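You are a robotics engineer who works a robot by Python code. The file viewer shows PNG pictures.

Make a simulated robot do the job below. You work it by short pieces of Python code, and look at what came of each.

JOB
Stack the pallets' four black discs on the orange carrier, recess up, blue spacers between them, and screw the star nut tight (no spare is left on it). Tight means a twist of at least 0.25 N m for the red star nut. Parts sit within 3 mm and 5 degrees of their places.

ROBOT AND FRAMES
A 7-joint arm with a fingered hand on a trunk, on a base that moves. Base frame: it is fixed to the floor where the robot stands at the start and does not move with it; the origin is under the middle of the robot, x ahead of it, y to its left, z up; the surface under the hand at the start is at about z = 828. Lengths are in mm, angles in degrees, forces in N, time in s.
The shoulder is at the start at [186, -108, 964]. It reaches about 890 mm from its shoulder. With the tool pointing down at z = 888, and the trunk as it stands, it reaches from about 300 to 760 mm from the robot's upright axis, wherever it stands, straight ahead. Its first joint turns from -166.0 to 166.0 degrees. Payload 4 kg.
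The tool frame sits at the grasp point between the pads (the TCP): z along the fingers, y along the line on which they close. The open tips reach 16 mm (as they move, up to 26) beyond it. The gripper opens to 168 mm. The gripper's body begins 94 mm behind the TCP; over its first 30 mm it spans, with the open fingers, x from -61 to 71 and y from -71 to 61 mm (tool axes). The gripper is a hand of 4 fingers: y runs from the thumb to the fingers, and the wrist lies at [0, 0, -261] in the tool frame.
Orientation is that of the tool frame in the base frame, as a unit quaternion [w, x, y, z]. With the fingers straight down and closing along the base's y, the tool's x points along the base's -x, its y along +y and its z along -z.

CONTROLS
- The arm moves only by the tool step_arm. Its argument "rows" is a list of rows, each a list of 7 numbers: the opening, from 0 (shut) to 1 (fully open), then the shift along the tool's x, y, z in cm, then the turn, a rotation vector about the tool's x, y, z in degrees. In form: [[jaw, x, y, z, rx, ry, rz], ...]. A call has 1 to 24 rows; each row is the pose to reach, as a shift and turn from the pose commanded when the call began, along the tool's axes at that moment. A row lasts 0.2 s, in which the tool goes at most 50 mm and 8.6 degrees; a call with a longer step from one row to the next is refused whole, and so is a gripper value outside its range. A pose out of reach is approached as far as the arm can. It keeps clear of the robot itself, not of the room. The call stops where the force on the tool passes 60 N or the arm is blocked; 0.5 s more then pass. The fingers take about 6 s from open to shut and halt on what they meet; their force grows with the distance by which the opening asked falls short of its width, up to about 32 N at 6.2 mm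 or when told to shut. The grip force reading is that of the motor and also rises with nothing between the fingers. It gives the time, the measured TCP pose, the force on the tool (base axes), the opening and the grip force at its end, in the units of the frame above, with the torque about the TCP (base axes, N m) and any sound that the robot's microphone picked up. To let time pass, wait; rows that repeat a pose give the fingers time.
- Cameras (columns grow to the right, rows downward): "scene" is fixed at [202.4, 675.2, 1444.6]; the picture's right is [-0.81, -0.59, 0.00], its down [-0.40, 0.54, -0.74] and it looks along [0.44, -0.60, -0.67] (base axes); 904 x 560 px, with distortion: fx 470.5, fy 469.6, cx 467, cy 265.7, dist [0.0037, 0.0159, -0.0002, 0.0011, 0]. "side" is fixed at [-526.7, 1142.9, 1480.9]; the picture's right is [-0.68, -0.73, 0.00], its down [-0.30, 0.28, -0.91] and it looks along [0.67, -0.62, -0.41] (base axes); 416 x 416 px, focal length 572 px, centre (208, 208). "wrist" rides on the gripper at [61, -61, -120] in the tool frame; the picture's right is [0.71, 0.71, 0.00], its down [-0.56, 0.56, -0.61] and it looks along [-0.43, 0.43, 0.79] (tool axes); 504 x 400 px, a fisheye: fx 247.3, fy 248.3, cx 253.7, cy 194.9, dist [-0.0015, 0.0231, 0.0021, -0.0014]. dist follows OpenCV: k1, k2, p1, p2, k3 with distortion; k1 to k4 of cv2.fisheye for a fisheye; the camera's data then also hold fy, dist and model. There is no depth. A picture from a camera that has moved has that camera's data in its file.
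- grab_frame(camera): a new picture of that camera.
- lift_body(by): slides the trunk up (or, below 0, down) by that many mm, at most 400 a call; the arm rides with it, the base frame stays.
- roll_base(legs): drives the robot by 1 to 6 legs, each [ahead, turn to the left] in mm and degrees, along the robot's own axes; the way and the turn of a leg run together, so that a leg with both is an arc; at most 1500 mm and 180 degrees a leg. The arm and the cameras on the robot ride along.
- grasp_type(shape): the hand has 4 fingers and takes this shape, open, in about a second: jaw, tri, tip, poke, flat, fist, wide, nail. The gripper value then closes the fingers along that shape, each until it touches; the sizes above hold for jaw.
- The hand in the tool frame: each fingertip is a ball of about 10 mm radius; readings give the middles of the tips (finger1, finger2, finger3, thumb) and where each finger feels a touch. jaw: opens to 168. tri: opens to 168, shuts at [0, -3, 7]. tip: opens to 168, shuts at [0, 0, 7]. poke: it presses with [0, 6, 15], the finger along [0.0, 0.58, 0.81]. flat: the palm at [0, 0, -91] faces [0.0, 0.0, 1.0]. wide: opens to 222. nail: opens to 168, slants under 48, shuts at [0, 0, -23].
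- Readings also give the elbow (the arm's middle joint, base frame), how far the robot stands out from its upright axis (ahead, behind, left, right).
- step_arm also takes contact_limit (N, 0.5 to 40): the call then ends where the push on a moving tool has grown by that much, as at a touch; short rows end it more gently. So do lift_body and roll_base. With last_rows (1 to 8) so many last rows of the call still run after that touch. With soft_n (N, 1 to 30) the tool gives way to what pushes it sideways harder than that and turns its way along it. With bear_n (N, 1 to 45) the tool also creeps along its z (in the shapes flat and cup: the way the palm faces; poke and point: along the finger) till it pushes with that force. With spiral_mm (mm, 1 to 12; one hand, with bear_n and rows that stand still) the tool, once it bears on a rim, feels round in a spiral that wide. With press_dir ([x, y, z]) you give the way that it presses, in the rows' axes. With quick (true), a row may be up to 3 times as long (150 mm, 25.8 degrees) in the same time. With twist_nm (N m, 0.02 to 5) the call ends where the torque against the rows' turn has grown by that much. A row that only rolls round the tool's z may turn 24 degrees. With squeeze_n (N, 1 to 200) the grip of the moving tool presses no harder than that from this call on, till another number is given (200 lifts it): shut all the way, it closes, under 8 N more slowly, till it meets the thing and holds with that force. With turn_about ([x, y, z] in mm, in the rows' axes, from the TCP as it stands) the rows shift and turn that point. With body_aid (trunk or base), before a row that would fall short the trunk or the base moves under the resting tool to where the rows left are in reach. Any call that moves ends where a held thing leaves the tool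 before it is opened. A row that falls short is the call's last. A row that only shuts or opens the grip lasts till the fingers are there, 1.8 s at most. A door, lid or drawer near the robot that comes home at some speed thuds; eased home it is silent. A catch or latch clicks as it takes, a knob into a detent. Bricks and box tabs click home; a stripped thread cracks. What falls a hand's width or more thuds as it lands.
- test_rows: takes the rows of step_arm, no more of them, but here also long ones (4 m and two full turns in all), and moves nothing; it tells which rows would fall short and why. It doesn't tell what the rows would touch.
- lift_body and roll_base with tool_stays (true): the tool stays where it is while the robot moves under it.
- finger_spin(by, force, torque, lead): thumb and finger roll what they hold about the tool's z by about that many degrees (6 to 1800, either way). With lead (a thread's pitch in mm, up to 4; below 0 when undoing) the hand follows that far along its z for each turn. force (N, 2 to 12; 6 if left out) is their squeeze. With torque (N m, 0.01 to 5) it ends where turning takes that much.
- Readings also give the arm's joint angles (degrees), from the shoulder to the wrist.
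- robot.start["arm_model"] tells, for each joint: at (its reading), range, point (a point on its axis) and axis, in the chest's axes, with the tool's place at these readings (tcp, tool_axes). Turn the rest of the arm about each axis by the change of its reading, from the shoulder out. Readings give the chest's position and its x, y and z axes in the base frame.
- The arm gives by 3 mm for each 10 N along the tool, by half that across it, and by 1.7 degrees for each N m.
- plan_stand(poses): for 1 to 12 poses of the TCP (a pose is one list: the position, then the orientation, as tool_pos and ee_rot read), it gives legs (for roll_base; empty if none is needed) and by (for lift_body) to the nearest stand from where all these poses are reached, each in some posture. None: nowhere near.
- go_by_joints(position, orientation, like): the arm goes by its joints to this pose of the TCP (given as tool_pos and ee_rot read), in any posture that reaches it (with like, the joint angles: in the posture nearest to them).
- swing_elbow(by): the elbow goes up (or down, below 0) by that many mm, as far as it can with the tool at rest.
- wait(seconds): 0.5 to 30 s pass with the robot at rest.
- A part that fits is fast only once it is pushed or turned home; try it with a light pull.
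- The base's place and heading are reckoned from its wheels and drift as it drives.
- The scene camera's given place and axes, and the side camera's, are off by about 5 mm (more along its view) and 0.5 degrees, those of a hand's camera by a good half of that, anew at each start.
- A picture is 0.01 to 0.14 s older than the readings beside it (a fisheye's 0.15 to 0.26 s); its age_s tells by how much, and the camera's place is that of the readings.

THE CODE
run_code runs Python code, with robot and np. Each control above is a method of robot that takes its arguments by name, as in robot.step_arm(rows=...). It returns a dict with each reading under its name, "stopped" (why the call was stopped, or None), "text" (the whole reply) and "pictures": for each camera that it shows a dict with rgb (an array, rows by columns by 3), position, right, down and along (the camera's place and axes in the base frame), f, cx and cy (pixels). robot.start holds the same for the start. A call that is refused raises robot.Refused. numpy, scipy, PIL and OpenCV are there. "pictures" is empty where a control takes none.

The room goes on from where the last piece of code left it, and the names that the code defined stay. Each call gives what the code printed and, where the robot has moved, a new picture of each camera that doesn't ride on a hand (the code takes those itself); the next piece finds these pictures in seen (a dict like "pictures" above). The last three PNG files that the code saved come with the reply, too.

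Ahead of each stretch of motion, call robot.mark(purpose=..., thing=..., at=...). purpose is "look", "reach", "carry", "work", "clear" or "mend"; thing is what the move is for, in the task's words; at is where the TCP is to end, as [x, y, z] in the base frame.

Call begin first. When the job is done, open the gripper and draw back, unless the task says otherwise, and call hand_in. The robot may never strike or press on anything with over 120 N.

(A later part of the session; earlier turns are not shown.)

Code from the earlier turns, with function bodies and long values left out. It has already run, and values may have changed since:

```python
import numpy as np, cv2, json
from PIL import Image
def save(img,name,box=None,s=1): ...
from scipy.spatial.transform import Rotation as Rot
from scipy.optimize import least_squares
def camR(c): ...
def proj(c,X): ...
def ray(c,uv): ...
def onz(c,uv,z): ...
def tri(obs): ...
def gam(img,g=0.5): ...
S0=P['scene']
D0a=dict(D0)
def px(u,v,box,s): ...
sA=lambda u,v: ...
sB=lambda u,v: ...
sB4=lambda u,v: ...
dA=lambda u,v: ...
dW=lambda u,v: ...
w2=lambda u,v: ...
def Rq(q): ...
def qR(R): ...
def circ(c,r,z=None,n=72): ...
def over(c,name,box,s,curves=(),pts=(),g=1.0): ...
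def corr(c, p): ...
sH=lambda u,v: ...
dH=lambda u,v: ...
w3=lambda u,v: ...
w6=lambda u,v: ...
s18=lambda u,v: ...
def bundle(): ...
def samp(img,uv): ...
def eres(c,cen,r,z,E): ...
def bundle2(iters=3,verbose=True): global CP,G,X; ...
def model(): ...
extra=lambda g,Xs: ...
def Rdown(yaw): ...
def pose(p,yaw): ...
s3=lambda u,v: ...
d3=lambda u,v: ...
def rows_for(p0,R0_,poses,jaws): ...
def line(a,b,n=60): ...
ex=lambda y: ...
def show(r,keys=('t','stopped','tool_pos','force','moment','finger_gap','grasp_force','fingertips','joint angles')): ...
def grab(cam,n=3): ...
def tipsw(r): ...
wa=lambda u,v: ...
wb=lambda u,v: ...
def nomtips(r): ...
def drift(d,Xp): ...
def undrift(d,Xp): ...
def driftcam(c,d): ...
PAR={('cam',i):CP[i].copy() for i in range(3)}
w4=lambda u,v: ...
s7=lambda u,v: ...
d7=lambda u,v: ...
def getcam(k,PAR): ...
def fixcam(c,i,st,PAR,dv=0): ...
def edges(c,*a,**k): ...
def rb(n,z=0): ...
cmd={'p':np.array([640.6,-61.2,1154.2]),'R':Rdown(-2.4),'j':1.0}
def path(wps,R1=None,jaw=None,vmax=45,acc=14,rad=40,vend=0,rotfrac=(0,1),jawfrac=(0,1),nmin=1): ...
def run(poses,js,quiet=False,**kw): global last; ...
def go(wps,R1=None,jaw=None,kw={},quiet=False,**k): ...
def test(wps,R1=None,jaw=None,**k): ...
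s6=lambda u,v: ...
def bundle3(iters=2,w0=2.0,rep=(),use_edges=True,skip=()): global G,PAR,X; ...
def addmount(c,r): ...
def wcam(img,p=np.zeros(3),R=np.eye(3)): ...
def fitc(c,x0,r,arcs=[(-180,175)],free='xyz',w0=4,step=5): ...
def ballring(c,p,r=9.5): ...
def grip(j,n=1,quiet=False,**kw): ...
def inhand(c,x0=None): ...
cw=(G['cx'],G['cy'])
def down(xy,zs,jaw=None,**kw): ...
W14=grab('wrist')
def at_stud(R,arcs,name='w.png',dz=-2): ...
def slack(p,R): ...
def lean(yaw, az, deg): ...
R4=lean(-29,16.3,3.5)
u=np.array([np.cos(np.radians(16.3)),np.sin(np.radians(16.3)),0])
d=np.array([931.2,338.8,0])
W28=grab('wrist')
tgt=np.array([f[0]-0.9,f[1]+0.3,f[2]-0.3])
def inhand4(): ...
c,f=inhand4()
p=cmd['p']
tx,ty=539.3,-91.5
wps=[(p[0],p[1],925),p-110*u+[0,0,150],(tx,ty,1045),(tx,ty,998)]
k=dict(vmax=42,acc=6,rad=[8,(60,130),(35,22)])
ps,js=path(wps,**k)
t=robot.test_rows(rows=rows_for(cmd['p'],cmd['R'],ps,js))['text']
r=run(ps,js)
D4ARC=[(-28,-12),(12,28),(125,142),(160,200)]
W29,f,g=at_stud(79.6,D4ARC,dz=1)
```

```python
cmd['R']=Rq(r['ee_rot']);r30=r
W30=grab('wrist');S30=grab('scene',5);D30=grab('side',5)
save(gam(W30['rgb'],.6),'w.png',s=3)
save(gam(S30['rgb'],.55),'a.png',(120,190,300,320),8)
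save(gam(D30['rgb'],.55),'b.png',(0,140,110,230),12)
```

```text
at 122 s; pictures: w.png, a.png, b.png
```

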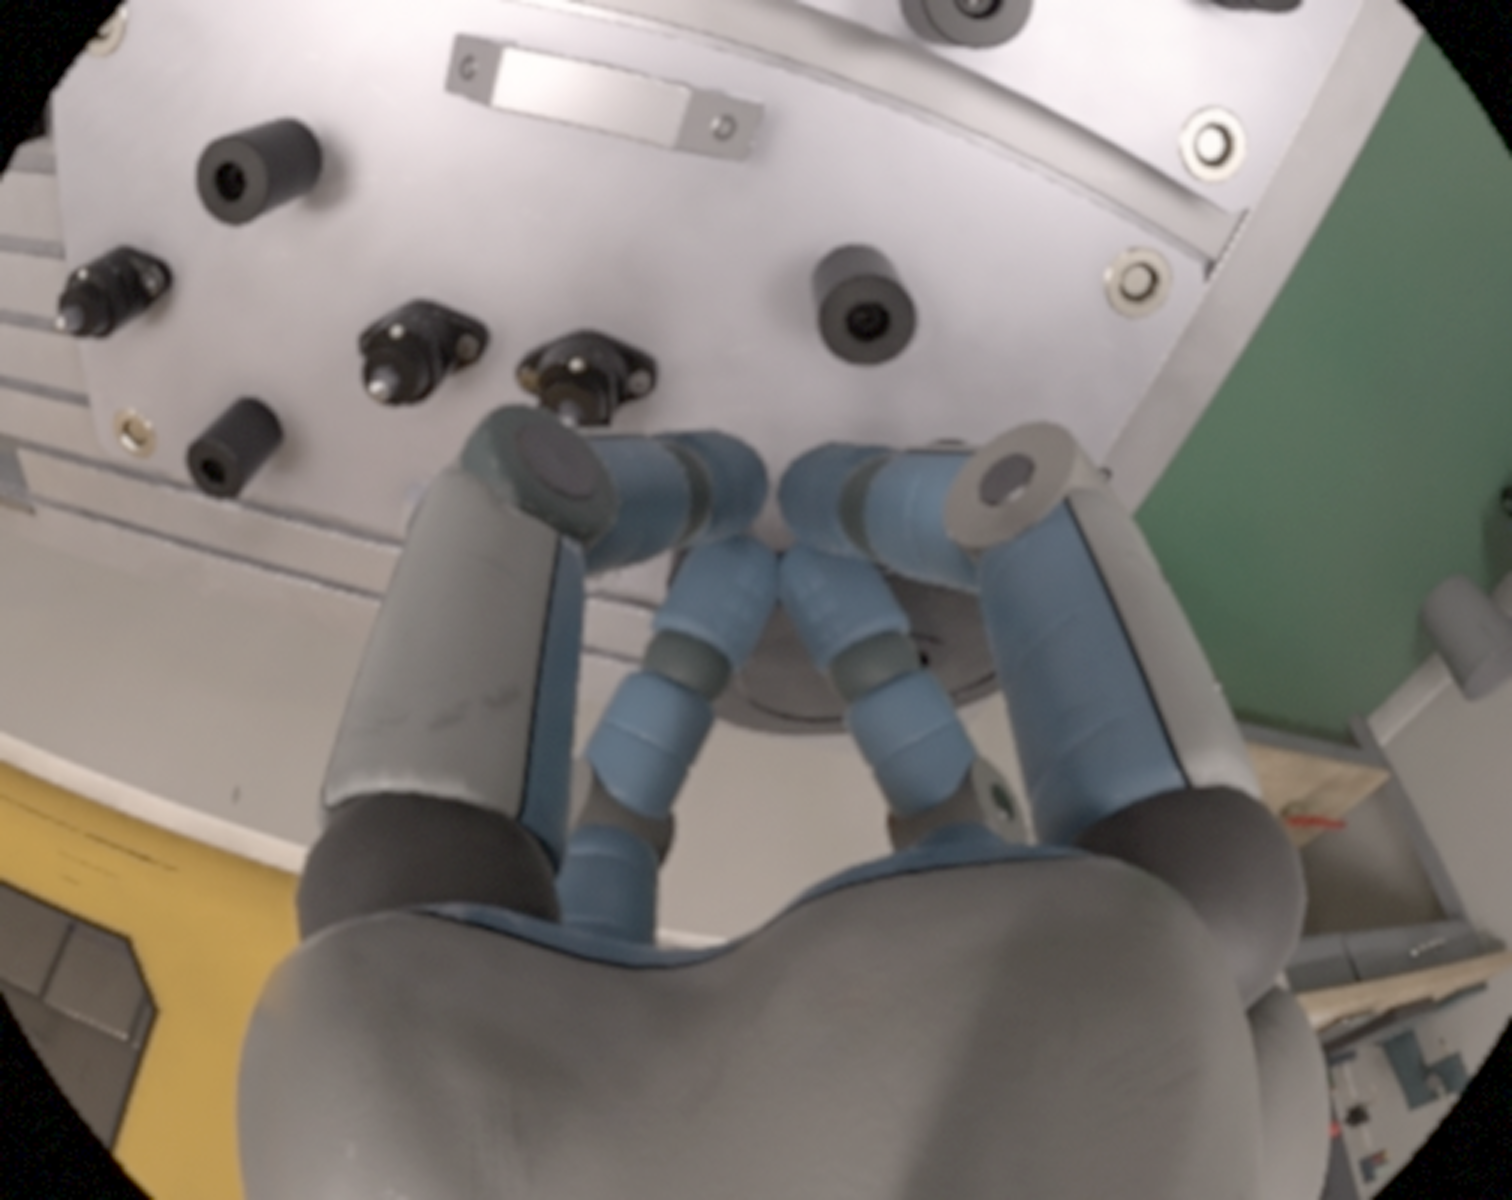

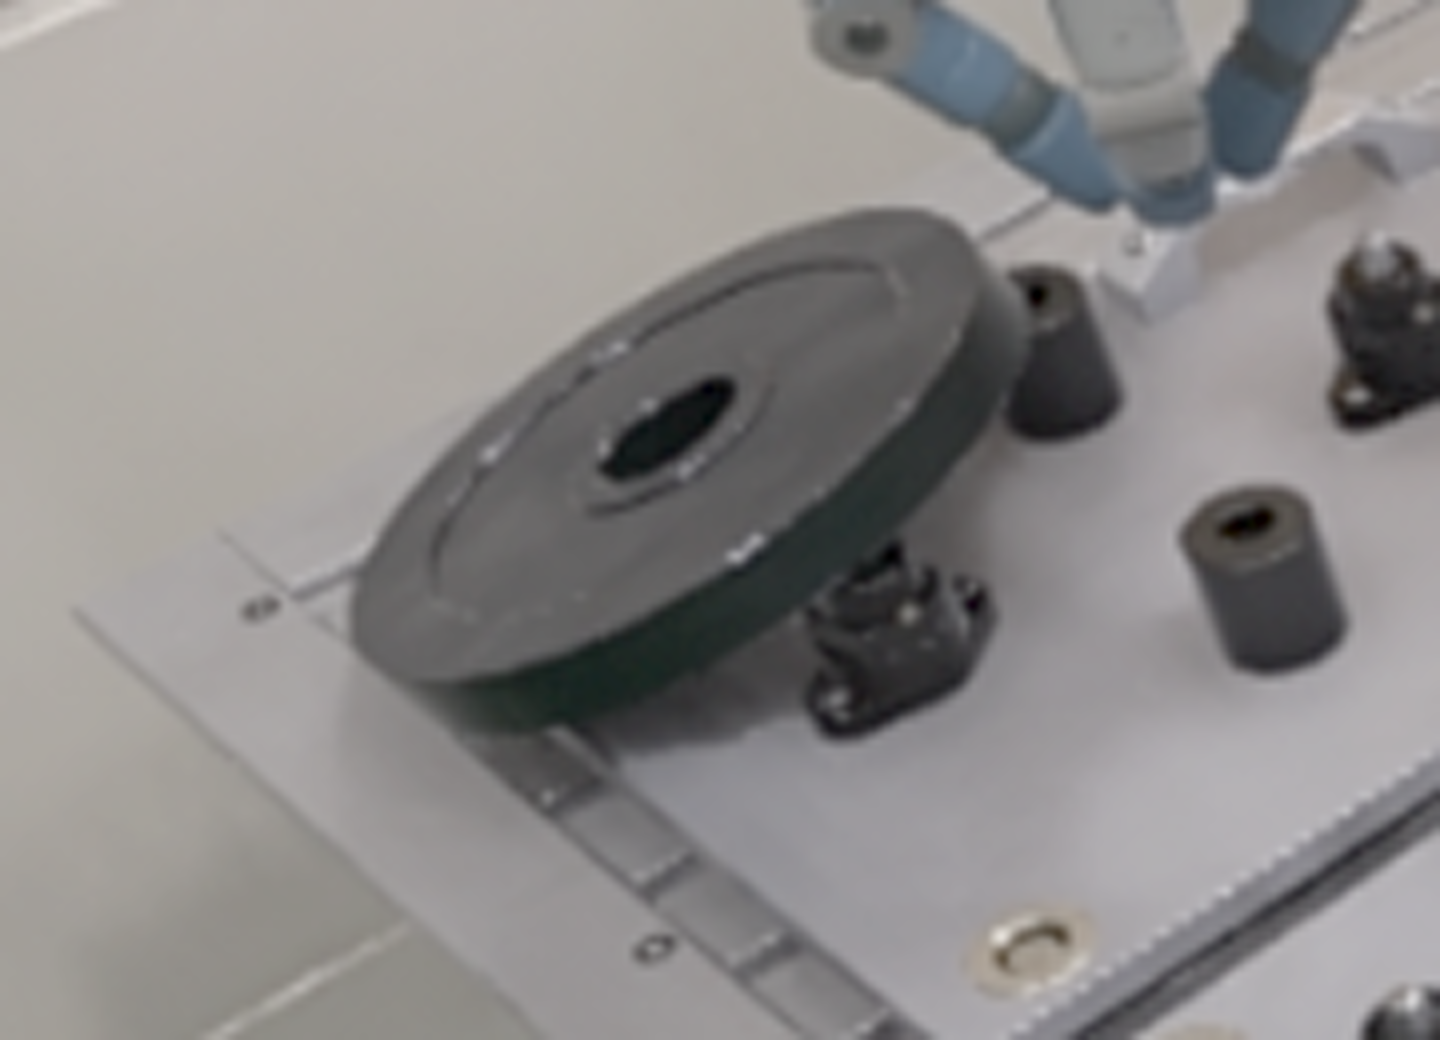

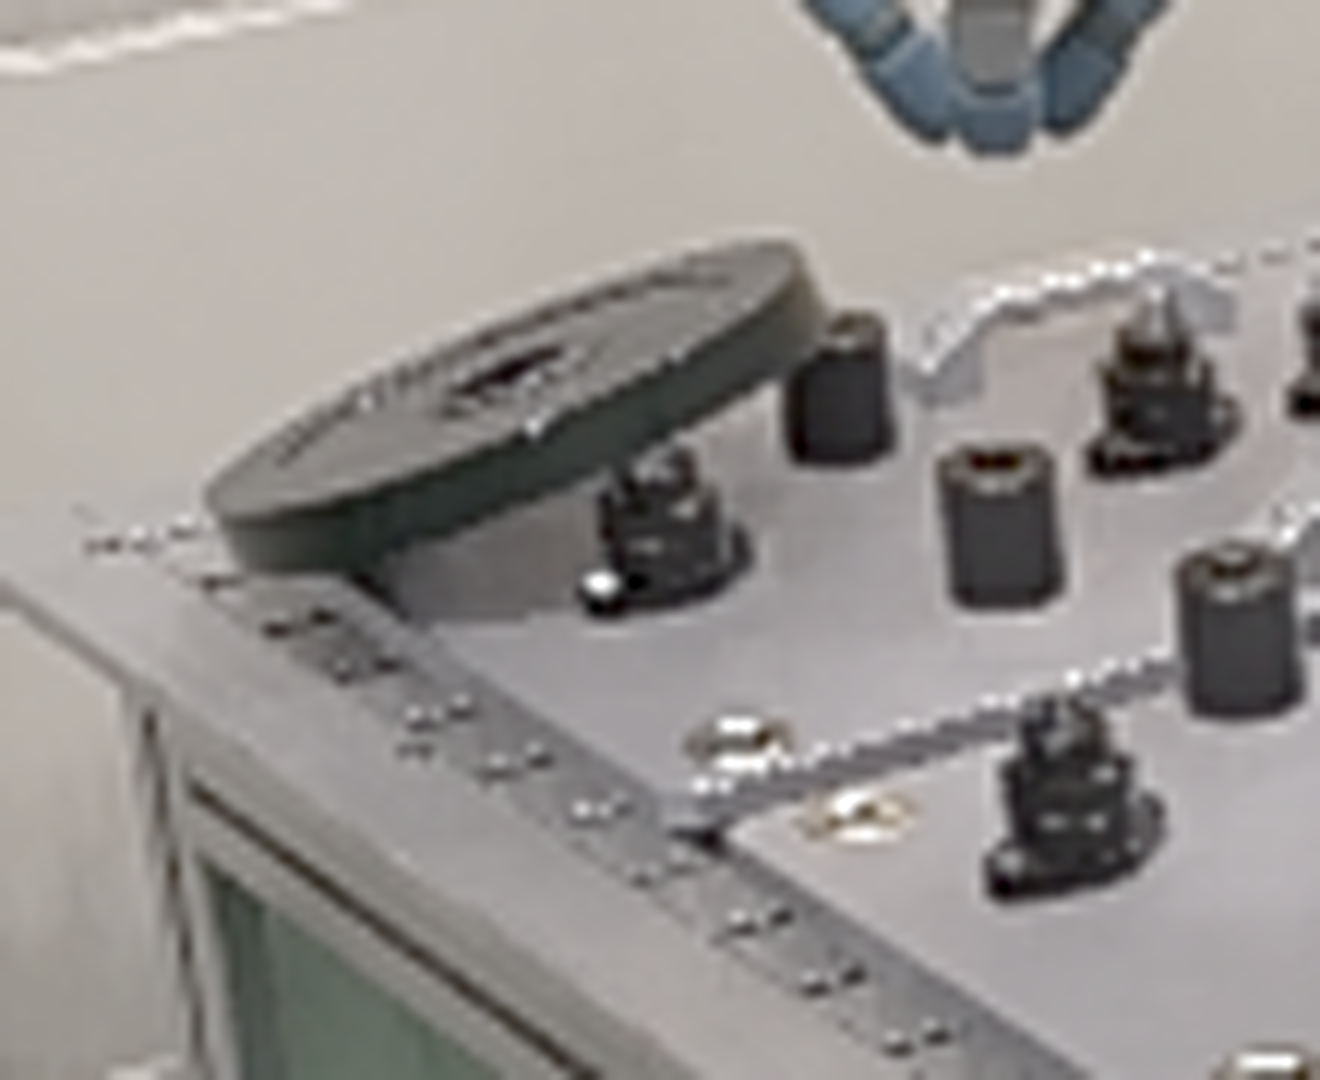

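```python
Sx=fixcam(S30,0,None,PAR);Dx=fixcam(D30,1,None,PAR);Wx=fixcam(W30,2,2,PAR)
sa=lambda u,v:px(u,v,(120,190),8);da=lambda u,v:px(u,v,(0,140),12)
c0=tri([(Sx,sa(668,429)),(Dx,da(510,372))]);print(c0)
def frame(x):
    n=np.array([x[3],x[4],1.]);n/=np.linalg.norm(n);e1=np.cross([0,1,0],n);e1/=np.linalg.norm(e1);return e1,np.cross(n,e1),n
def tc(x,r,h,a=np.linspace(0,2*np.pi,72,endpoint=False)):
    e1,e2,n=frame(x);return np.array(x[:3])-h*n+r*(np.cos(a)[:,None]*e1+np.sin(a)[:,None]*e2)
def tedges(c,x,r,h,arcs,w,step=4):
    e1,e2,n=frame(x);v=c['position']-x[:3];a0=np.arctan2(v@e2,v@e1)
    a=a0+np.radians(np.concatenate([np.arange(lo,hi+.1,step) for lo,hi in arcs]))
    p=proj(c,tc(x,r,h,a));t=proj(c,tc(x,r,h,a+1e-3))-p;t/=np.linalg.norm(t,axis=1)[:,None];nn=np.stack([t[:,1],-t[:,0]],1)
    s=np.arange(-w-.5,w+.51,0.1);vv=samp(c['rgb'].astype(float),p[:,None,:]+s[None,:,None]*nn[:,None,:])
    g=np.linalg.norm(vv[:,10:]-vv[:,:-10],axis=2);ss=s[5:-5];i=g.argmax(1);ok=(i>0)&(i<len(ss)-1)&(g.max(1)>4)
    return a[ok],(p+ss[i][:,None]*nn)[ok],nn[ok]
def tfit(x,sp,ws=(3,2,1.2,1.0)):
    x=np.array(x,float)
    for w in ws:
        Es=[tedges(c,x,r,h,arcs,w) for c,r,h,arcs in sp]
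        f=lambda x:np.concatenate([((proj(c,tc(x,r,h,E[0]))-E[1])*E[2]).sum(1) for (c,r,h,arcs),E in zip(sp,Es) if len(E[0])])
        s=least_squares(f,x,loss='cauchy',f_scale=.4,x_scale=[1,1,1,.01,.01]);x=s.x
    n=frame(x)[2];print(np.round(x[:3],1),'normal',np.round(n,3),'tilt',round(np.degrees(np.arccos(n[2])),1),'az',round(np.degrees(np.arctan2(n[1],n[0])),1),len(s.fun),round(np.median(abs(s.fun)),2))
    return x
# rough start from hand-picked rim points
obs=[(Sx,sa(*q)) for q in [(353,620),(450,462),(640,298),(890,208),(978,290),(905,410),(745,549),(450,683)]]+[(Dx,da(*q)) for q in [(205,500),(400,360),(600,272),(790,243),(675,360),(535,425),(280,520)]]
aa=np.linspace(0,2*np.pi,1440)
s=least_squares(lambda x:[np.linalg.norm(proj(c,tc(x,79.6,0,aa))-uv,axis=1).min() for c,uv in obs],list(c0[0])+[.3,.3],x_scale=[1,1,1,.01,.01]);print(s.x,s.fun.round(1))
xd=tfit(s.x,[(Sx,79.4,0,[(-180,176)]),(Sx,79.4,18.8,[(-75,75)]),(Dx,79.4,0,[(-180,176)]),(Dx,79.4,18.8,[(-75,75)])],ws=(1.5,1.2,1))
cv=[tc(xd,79.4,0),tc(xd,79.4,19),tc(xd,17.5,0)[::3]]
over(Sx,'a.png',(120,190,300,320),8,cv,g=.55);over(Wx,'w.png',(200,150,380,280),7,cv,g=.6)
print('table corners',[np.round(onz(Sx,uv,829)) for uv in [(369,485),sa(72,608)]])
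print('wall base',[np.round(onz(Sx,uv,0)) for uv in [(62,557),(150,490),(243,420)]],[np.round(onz(Dx,uv,0)) for uv in [(0,377),(36,365)]])
print('locator',tri([(Sx,sa(838,700)),(Dx,da(601,586))]),'post',tri([(Sx,sa(1247,521)),(Dx,da(996,461))]),tri([(Sx,sa(1025,293)),(Dx,da(835,323))]))
```

```text
(array([1000.69939864,  410.29705178,  883.37186056]), [array([0.3, 0. ]), array([-0.2, -0.1])])
[1002.21850298  410.2654668   881.75875659    0.28247101    0.22671708] [0.1 0.7 0.3 0.3 0.4 0.  0.5 0.2 0.1 0.5 0.7 0.2 0.3 0.1 0.5]
[1001.7  410.6  882.6] normal [0.261 0.198 0.945] tilt 19.1 az 37.1 245 0.19
table corners [array([458., 535., 829.]), array([1131.,  508.,  829.])]
wall base [array([1333.,  965.,    0.]), array([1317.,  745.,   -0.]), array([1292.,  450.,    0.])] [array([1293.,  550.,    0.]), array([1263.,  416.,    0.])]
locator (array([926.45046182, 428.53267016, 851.89023464]), [array([-0.4, -0. ]), array([0.2, 0. ])]) post (array([869.94923253, 350.01813559, 879.47530429]), [array([ 0., -0.]), array([-0., -0.])]) (array([982.8870049 , 328.49144962, 880.52625664]), [array([ 0.2, -0. ]), array([-0.1, -0. ])])
at 122 s; pictures: a.png, w.png
```

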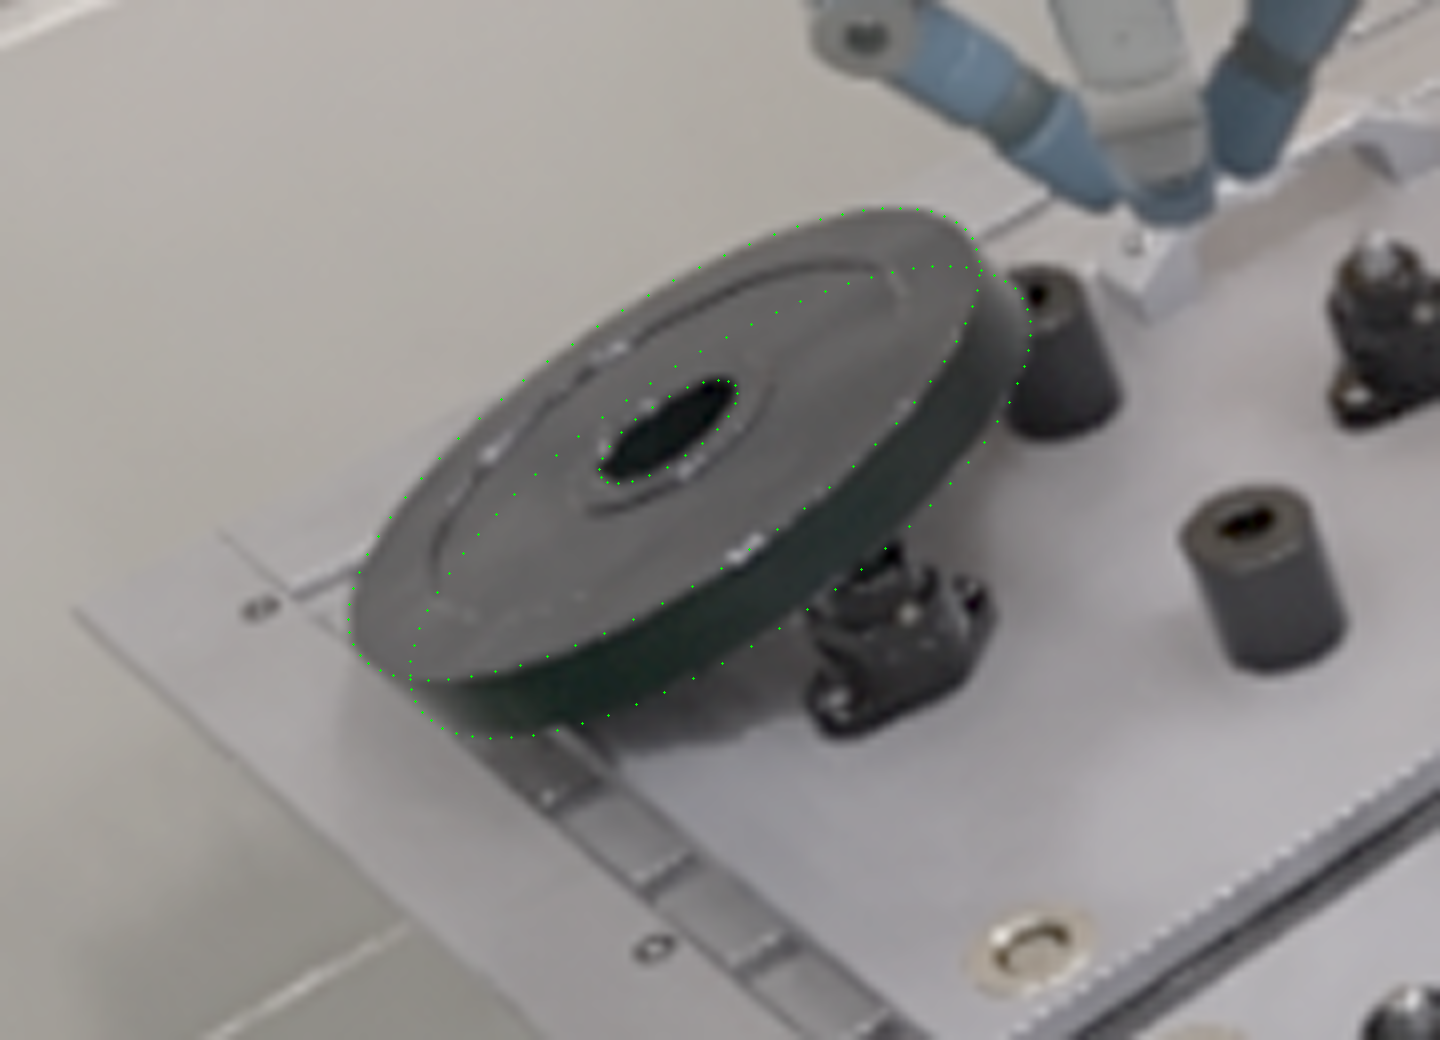

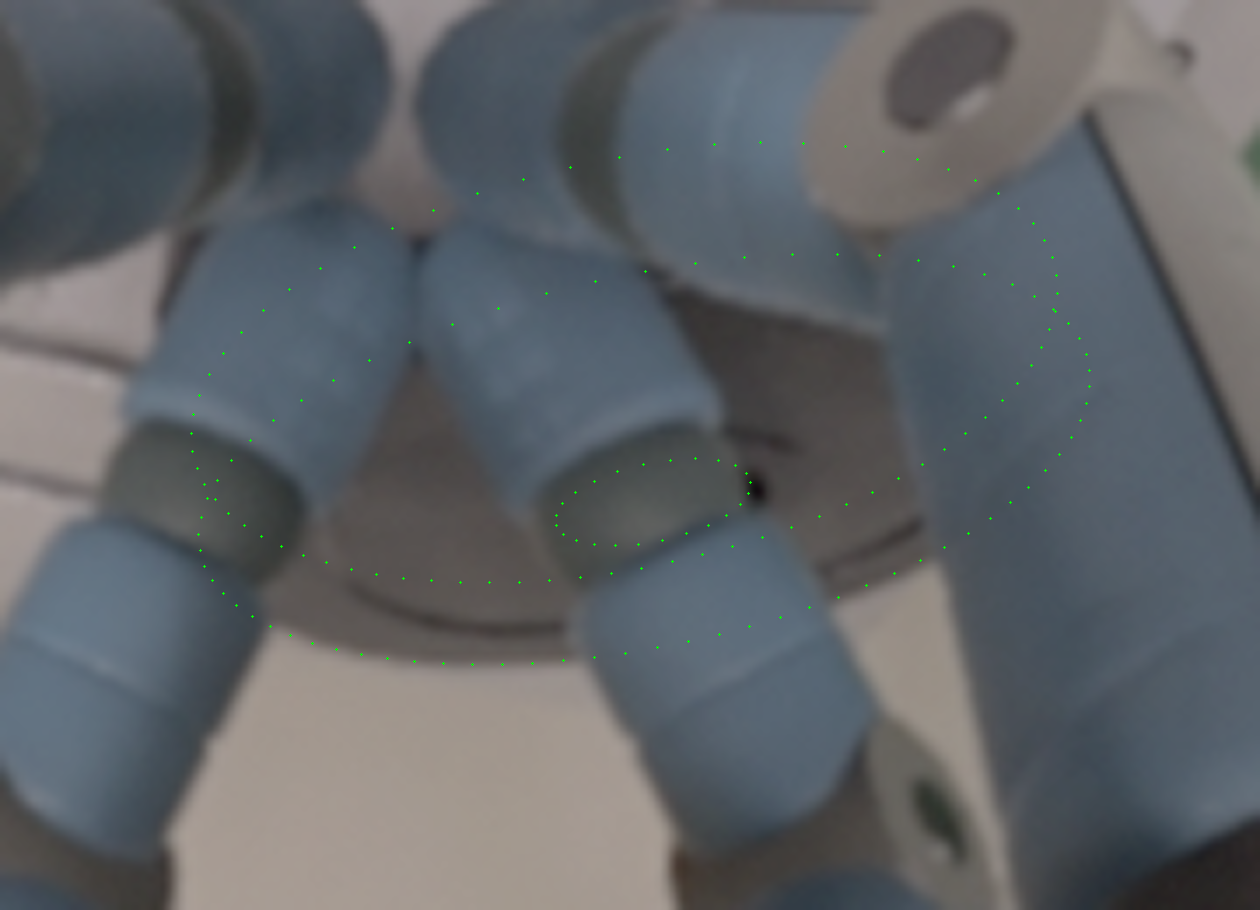

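```python
def floor(c,z=0,s=4):
    xs=np.arange(1700,-900,-s);ys=np.arange(2400,-900,-s);XX,YY=np.meshgrid(xs,ys,indexing='ij')
    Pp=np.stack([XX.ravel(),YY.ravel(),np.full(XX.size,z)],1);uv=proj(c,Pp)
    v=Pp-c['position'];ok=(v@c['along'])/np.linalg.norm(v,axis=1)>(0.3 if c.get('model')=='fisheye' else 0.6);uv[~ok]=-10
    im=cv2.remap(c['rgb'],uv[:,0].reshape(XX.shape).astype(np.float32),uv[:,1].reshape(XX.shape).astype(np.float32),cv2.INTER_LINEAR)
    for x in range(-500,1700,500): cv2.line(im,(0,(1700-x)//s),(im.shape[1],(1700-x)//s),(255,255,0),1);cv2.putText(im,'x%d'%x,(2,(1700-x)//s-3),0,.45,(255,255,0))
    for y in range(-500,2400,500): cv2.line(im,((2400-y)//s,0),((2400-y)//s,im.shape[0]),(255,255,0),1);cv2.putText(im,'y%d'%y,((2400-y)//s+2,14),0,.45,(255,255,0))
    return im
ims=[floor(fixcam(W14,2,2,PAR)),floor(getcam('W1',PAR)),floor(getcam('S',PAR)),floor(Wx)]
Image.fromarray(np.vstack([np.hstack(ims[:2]),np.hstack(ims[2:])])).save('a.png')
save(gam(D0a['rgb'],.6),'b.png',(0,0,260,200),5)
save(gam(W14['rgb'],.7),'w.png',s=3)
print(proj(Dx,S0['position']))
xr=np.r_[undrift(PAR[('st',2)],xd[:3])];n=frame(xd)[2]
def Ralign(n,yaw):
    ax=np.cross([0,0,1],n);return Rot.from_rotvec(ax/np.linalg.norm(ax)*np.arccos(n[2])).as_matrix()@Rdown(yaw)
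print(robot.plan_stand(poses=[list(map(float,xr+h*n))+qR(Ralign(n,-98)) for h in (0,60)])['text'])
```

```text
[[ 97.18638829 -20.17225009]]
legs: [[0.0, 60.9], [772.2, 0.0], [0.0, -60.9]]
by: 0.0
at 122 s; pictures: scene, side, a.png, b.png, w.png
```

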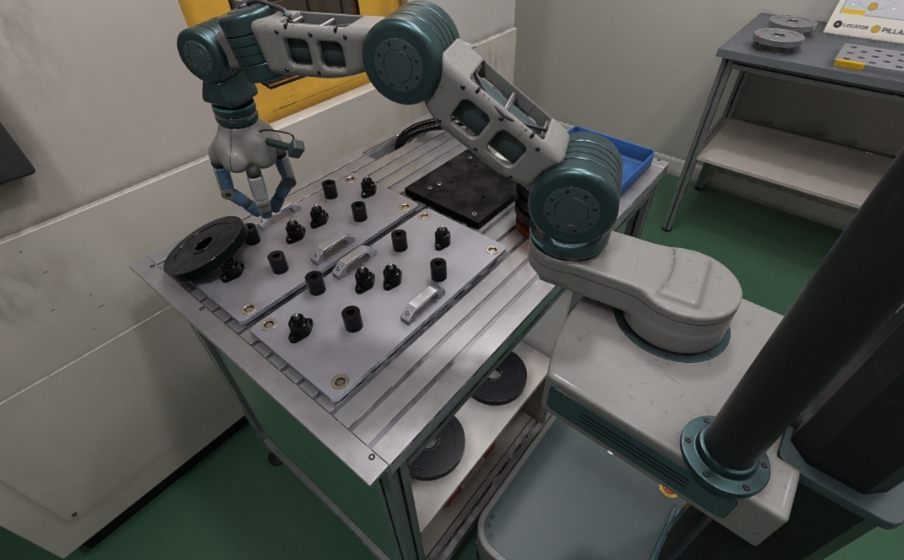

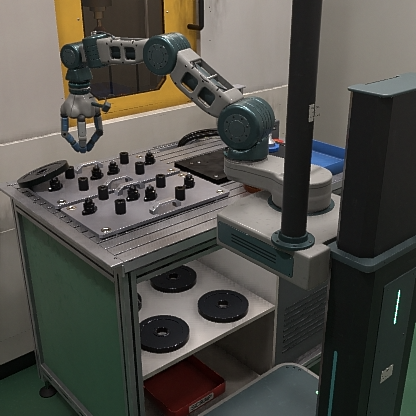

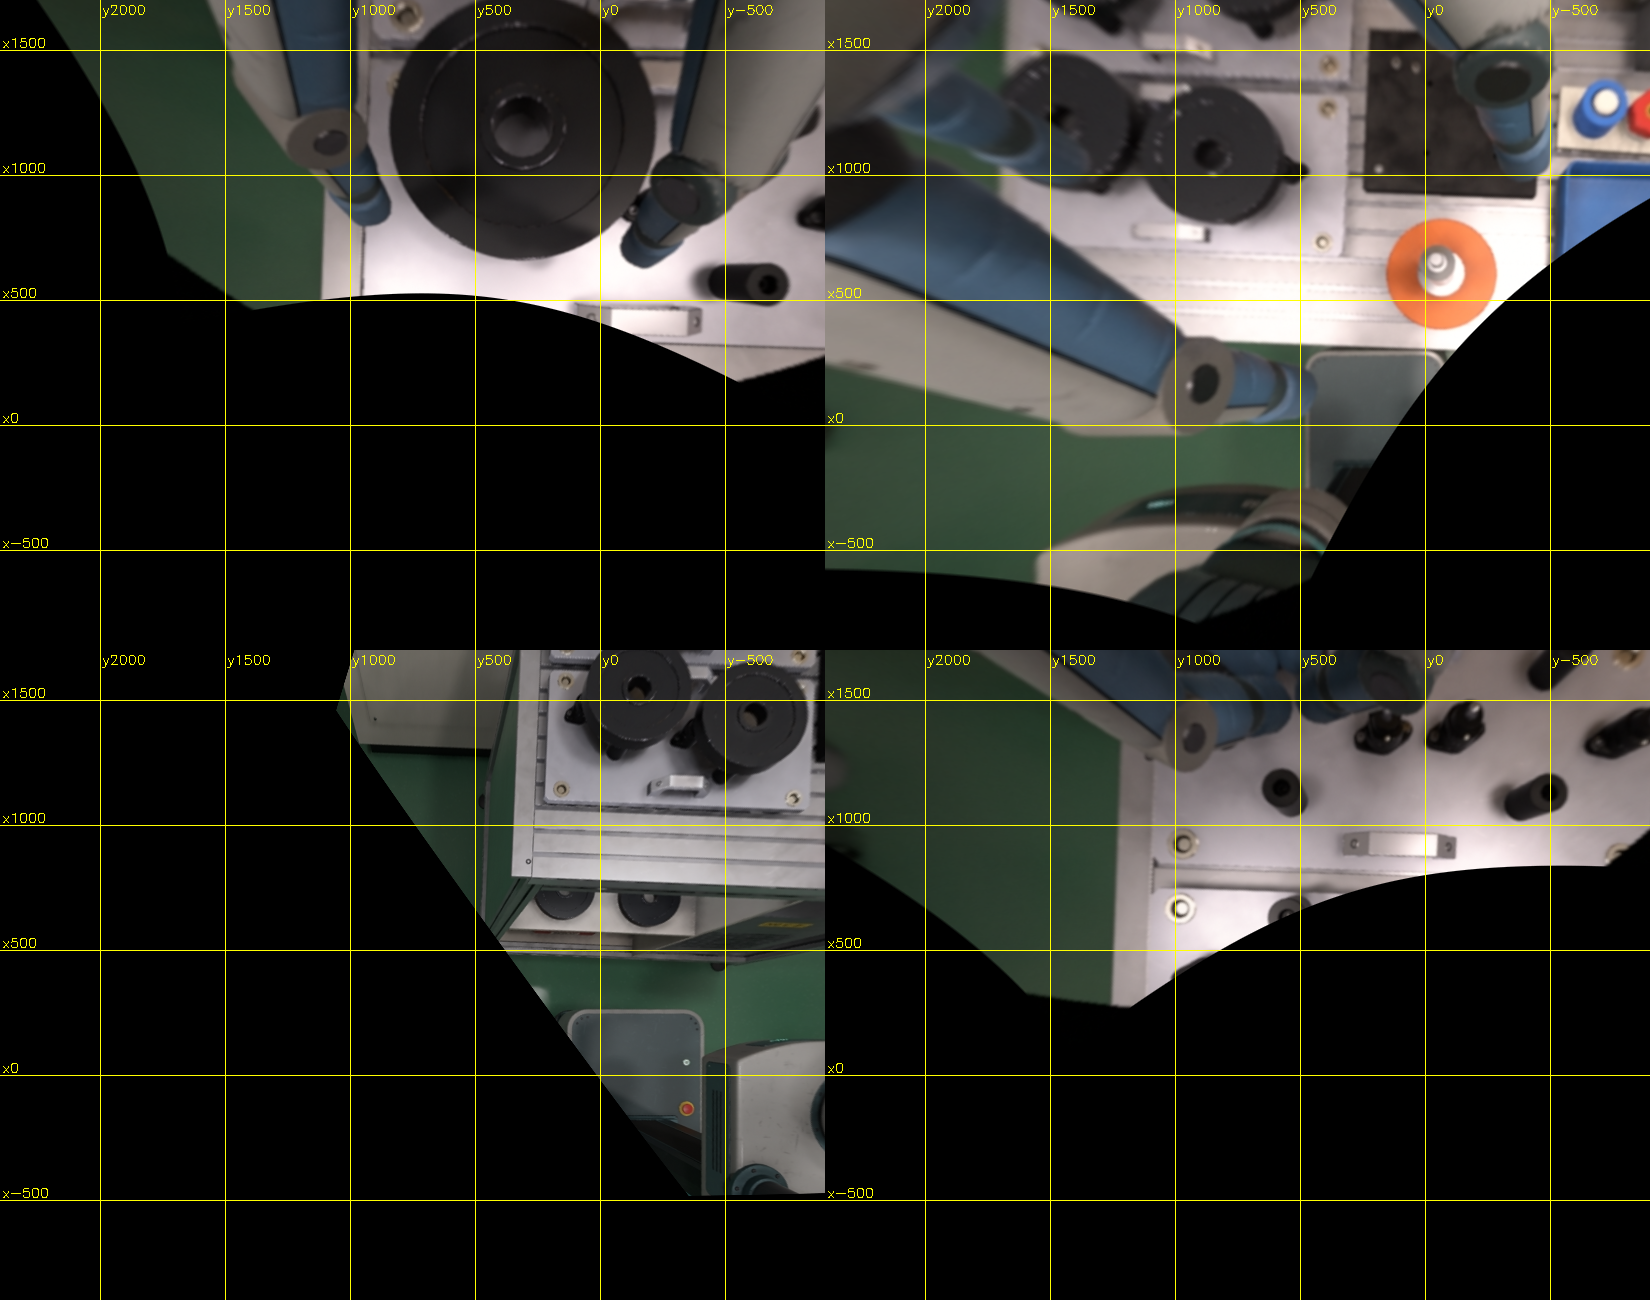

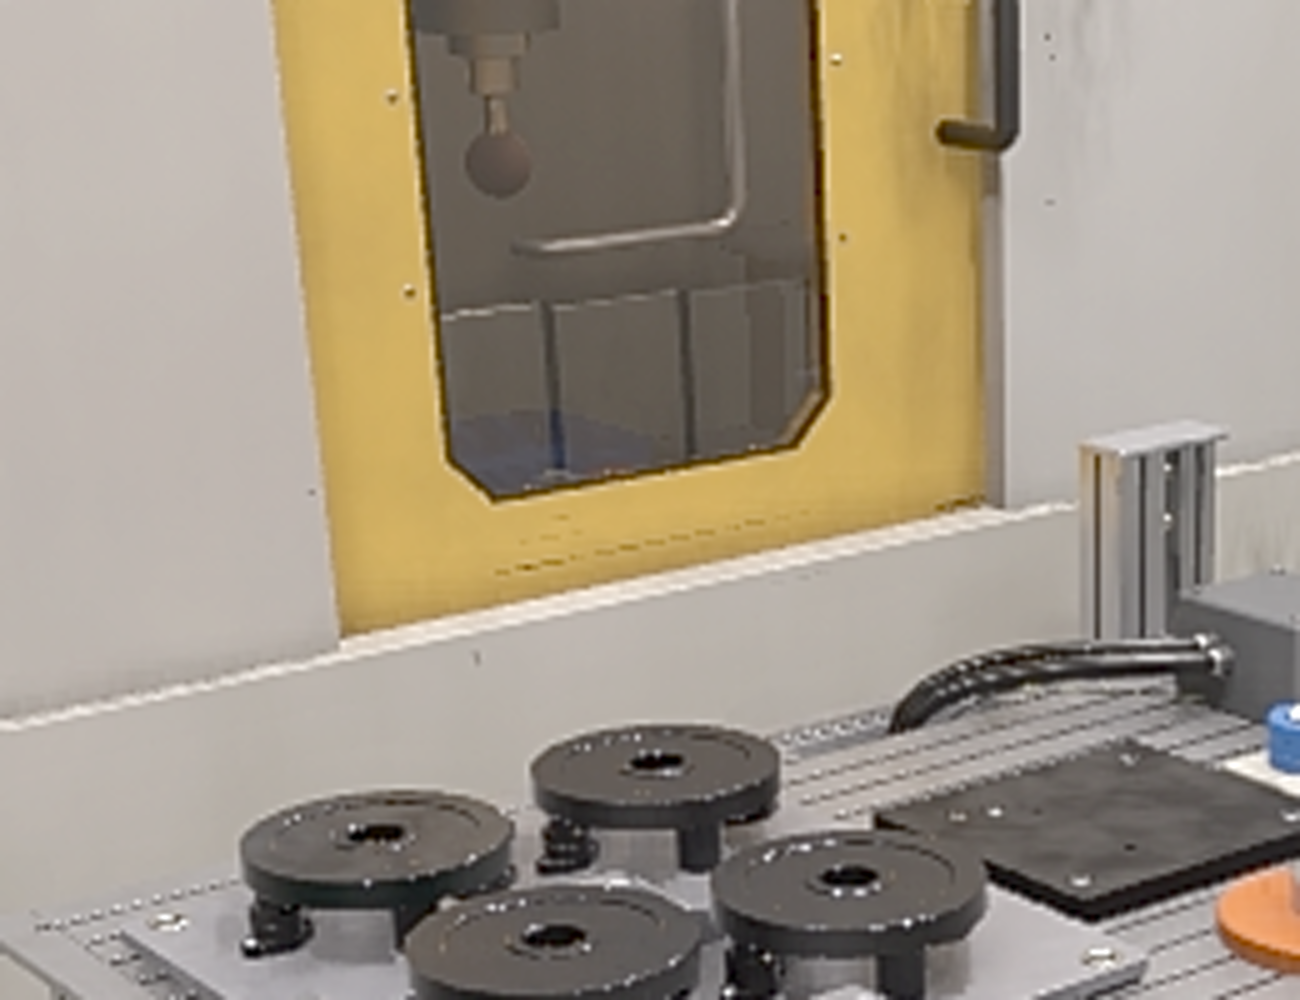

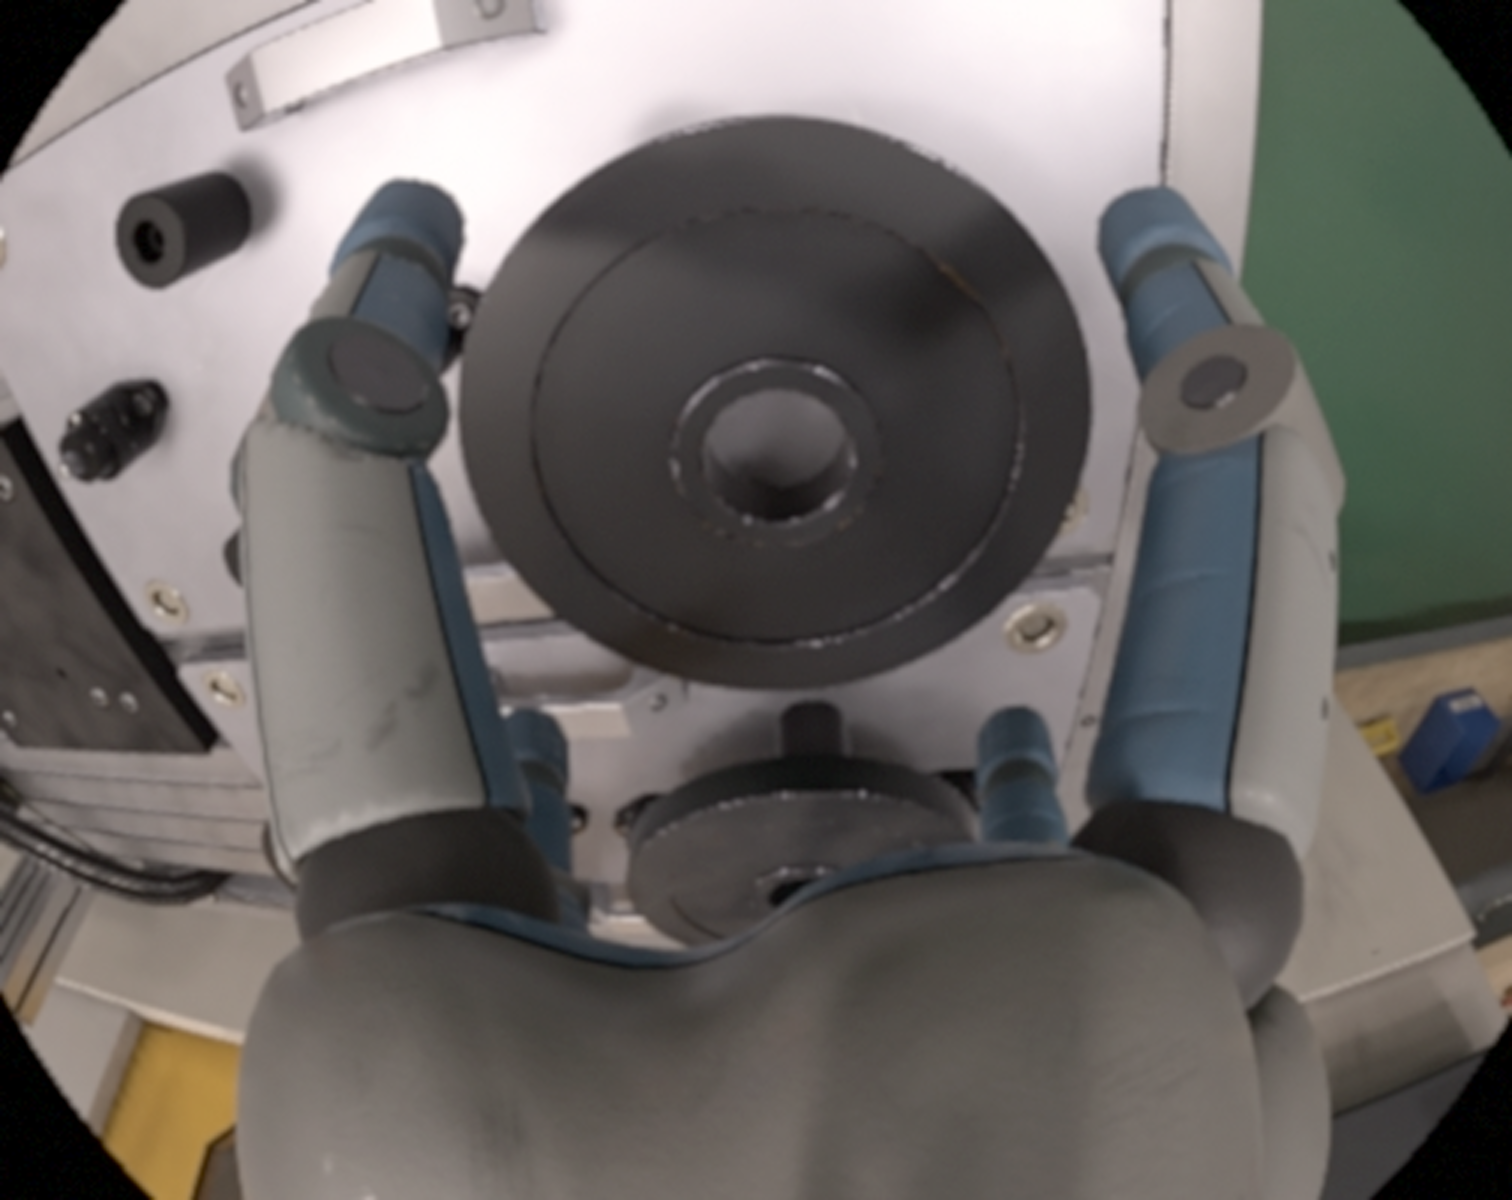

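```python
robot.mark(purpose='mend',thing='fourth black disc',at=[700,215,1000])
r=robot.grasp_type(shape='wide');print(r['finger_gap'],r['fingertips']);cmd['j']=1.0
Wwide=grab('wrist');Swide=grab('scene')
r=go([(700,215,1000)],Rdown(-53),jaw=186/222,vmax=40,acc=11)
Wn=grab('wrist');Sn=grab('scene');Dn=grab('side');rn=r
save(gam(Wn['rgb'],.7),'w.png',s=2)
save(gam(Swide['rgb'],.7),'b.png',(160,90,340,250),6)
save(gam(Sn['rgb'],.7),'a.png',(290,90,470,250),6)
```

```text
220.9 [[117.0, 0.2, -7.7], [0.5, 117.9, -8.4], [-116.9, 0.2, -8.9], [-0.5, -119.2, -9.0]]
t: 124.8
tool_pos: [700.3, 215.3, 1000.2]
ee_rot: [-0.001, 0.446, 0.895, -0.001]
force: [0.8, -0.9, 0.4]
moment: [0.03, 0.03, -0.01]
finger_gap: 182.4
grasp_force: 0.0
fingertips: [[94.8, -0.2, 5.3], [0.2, 96.3, 5.6], [-97.3, -0.2, 5.0], [0.4, -98.9, 2.8]]
joint angles: [1.8, -21.3, 1.0, 117.5, 0.1, 61.7, -20.0]
elbow: [442.0, 138.0, 1366.3]
joints allow a turn about the tool's z of: [210.0, -160.0]
chest position: [178.8, 138.3, 1104.7]
   cmd [ 700.  215. 1000.] err [0.3 0.3 0.2] [-0.05  0.15  0.02] F [0.8, -0.9, 0.4]
at 125 s; pictures: scene, side, w.png, b.png, a.png
```

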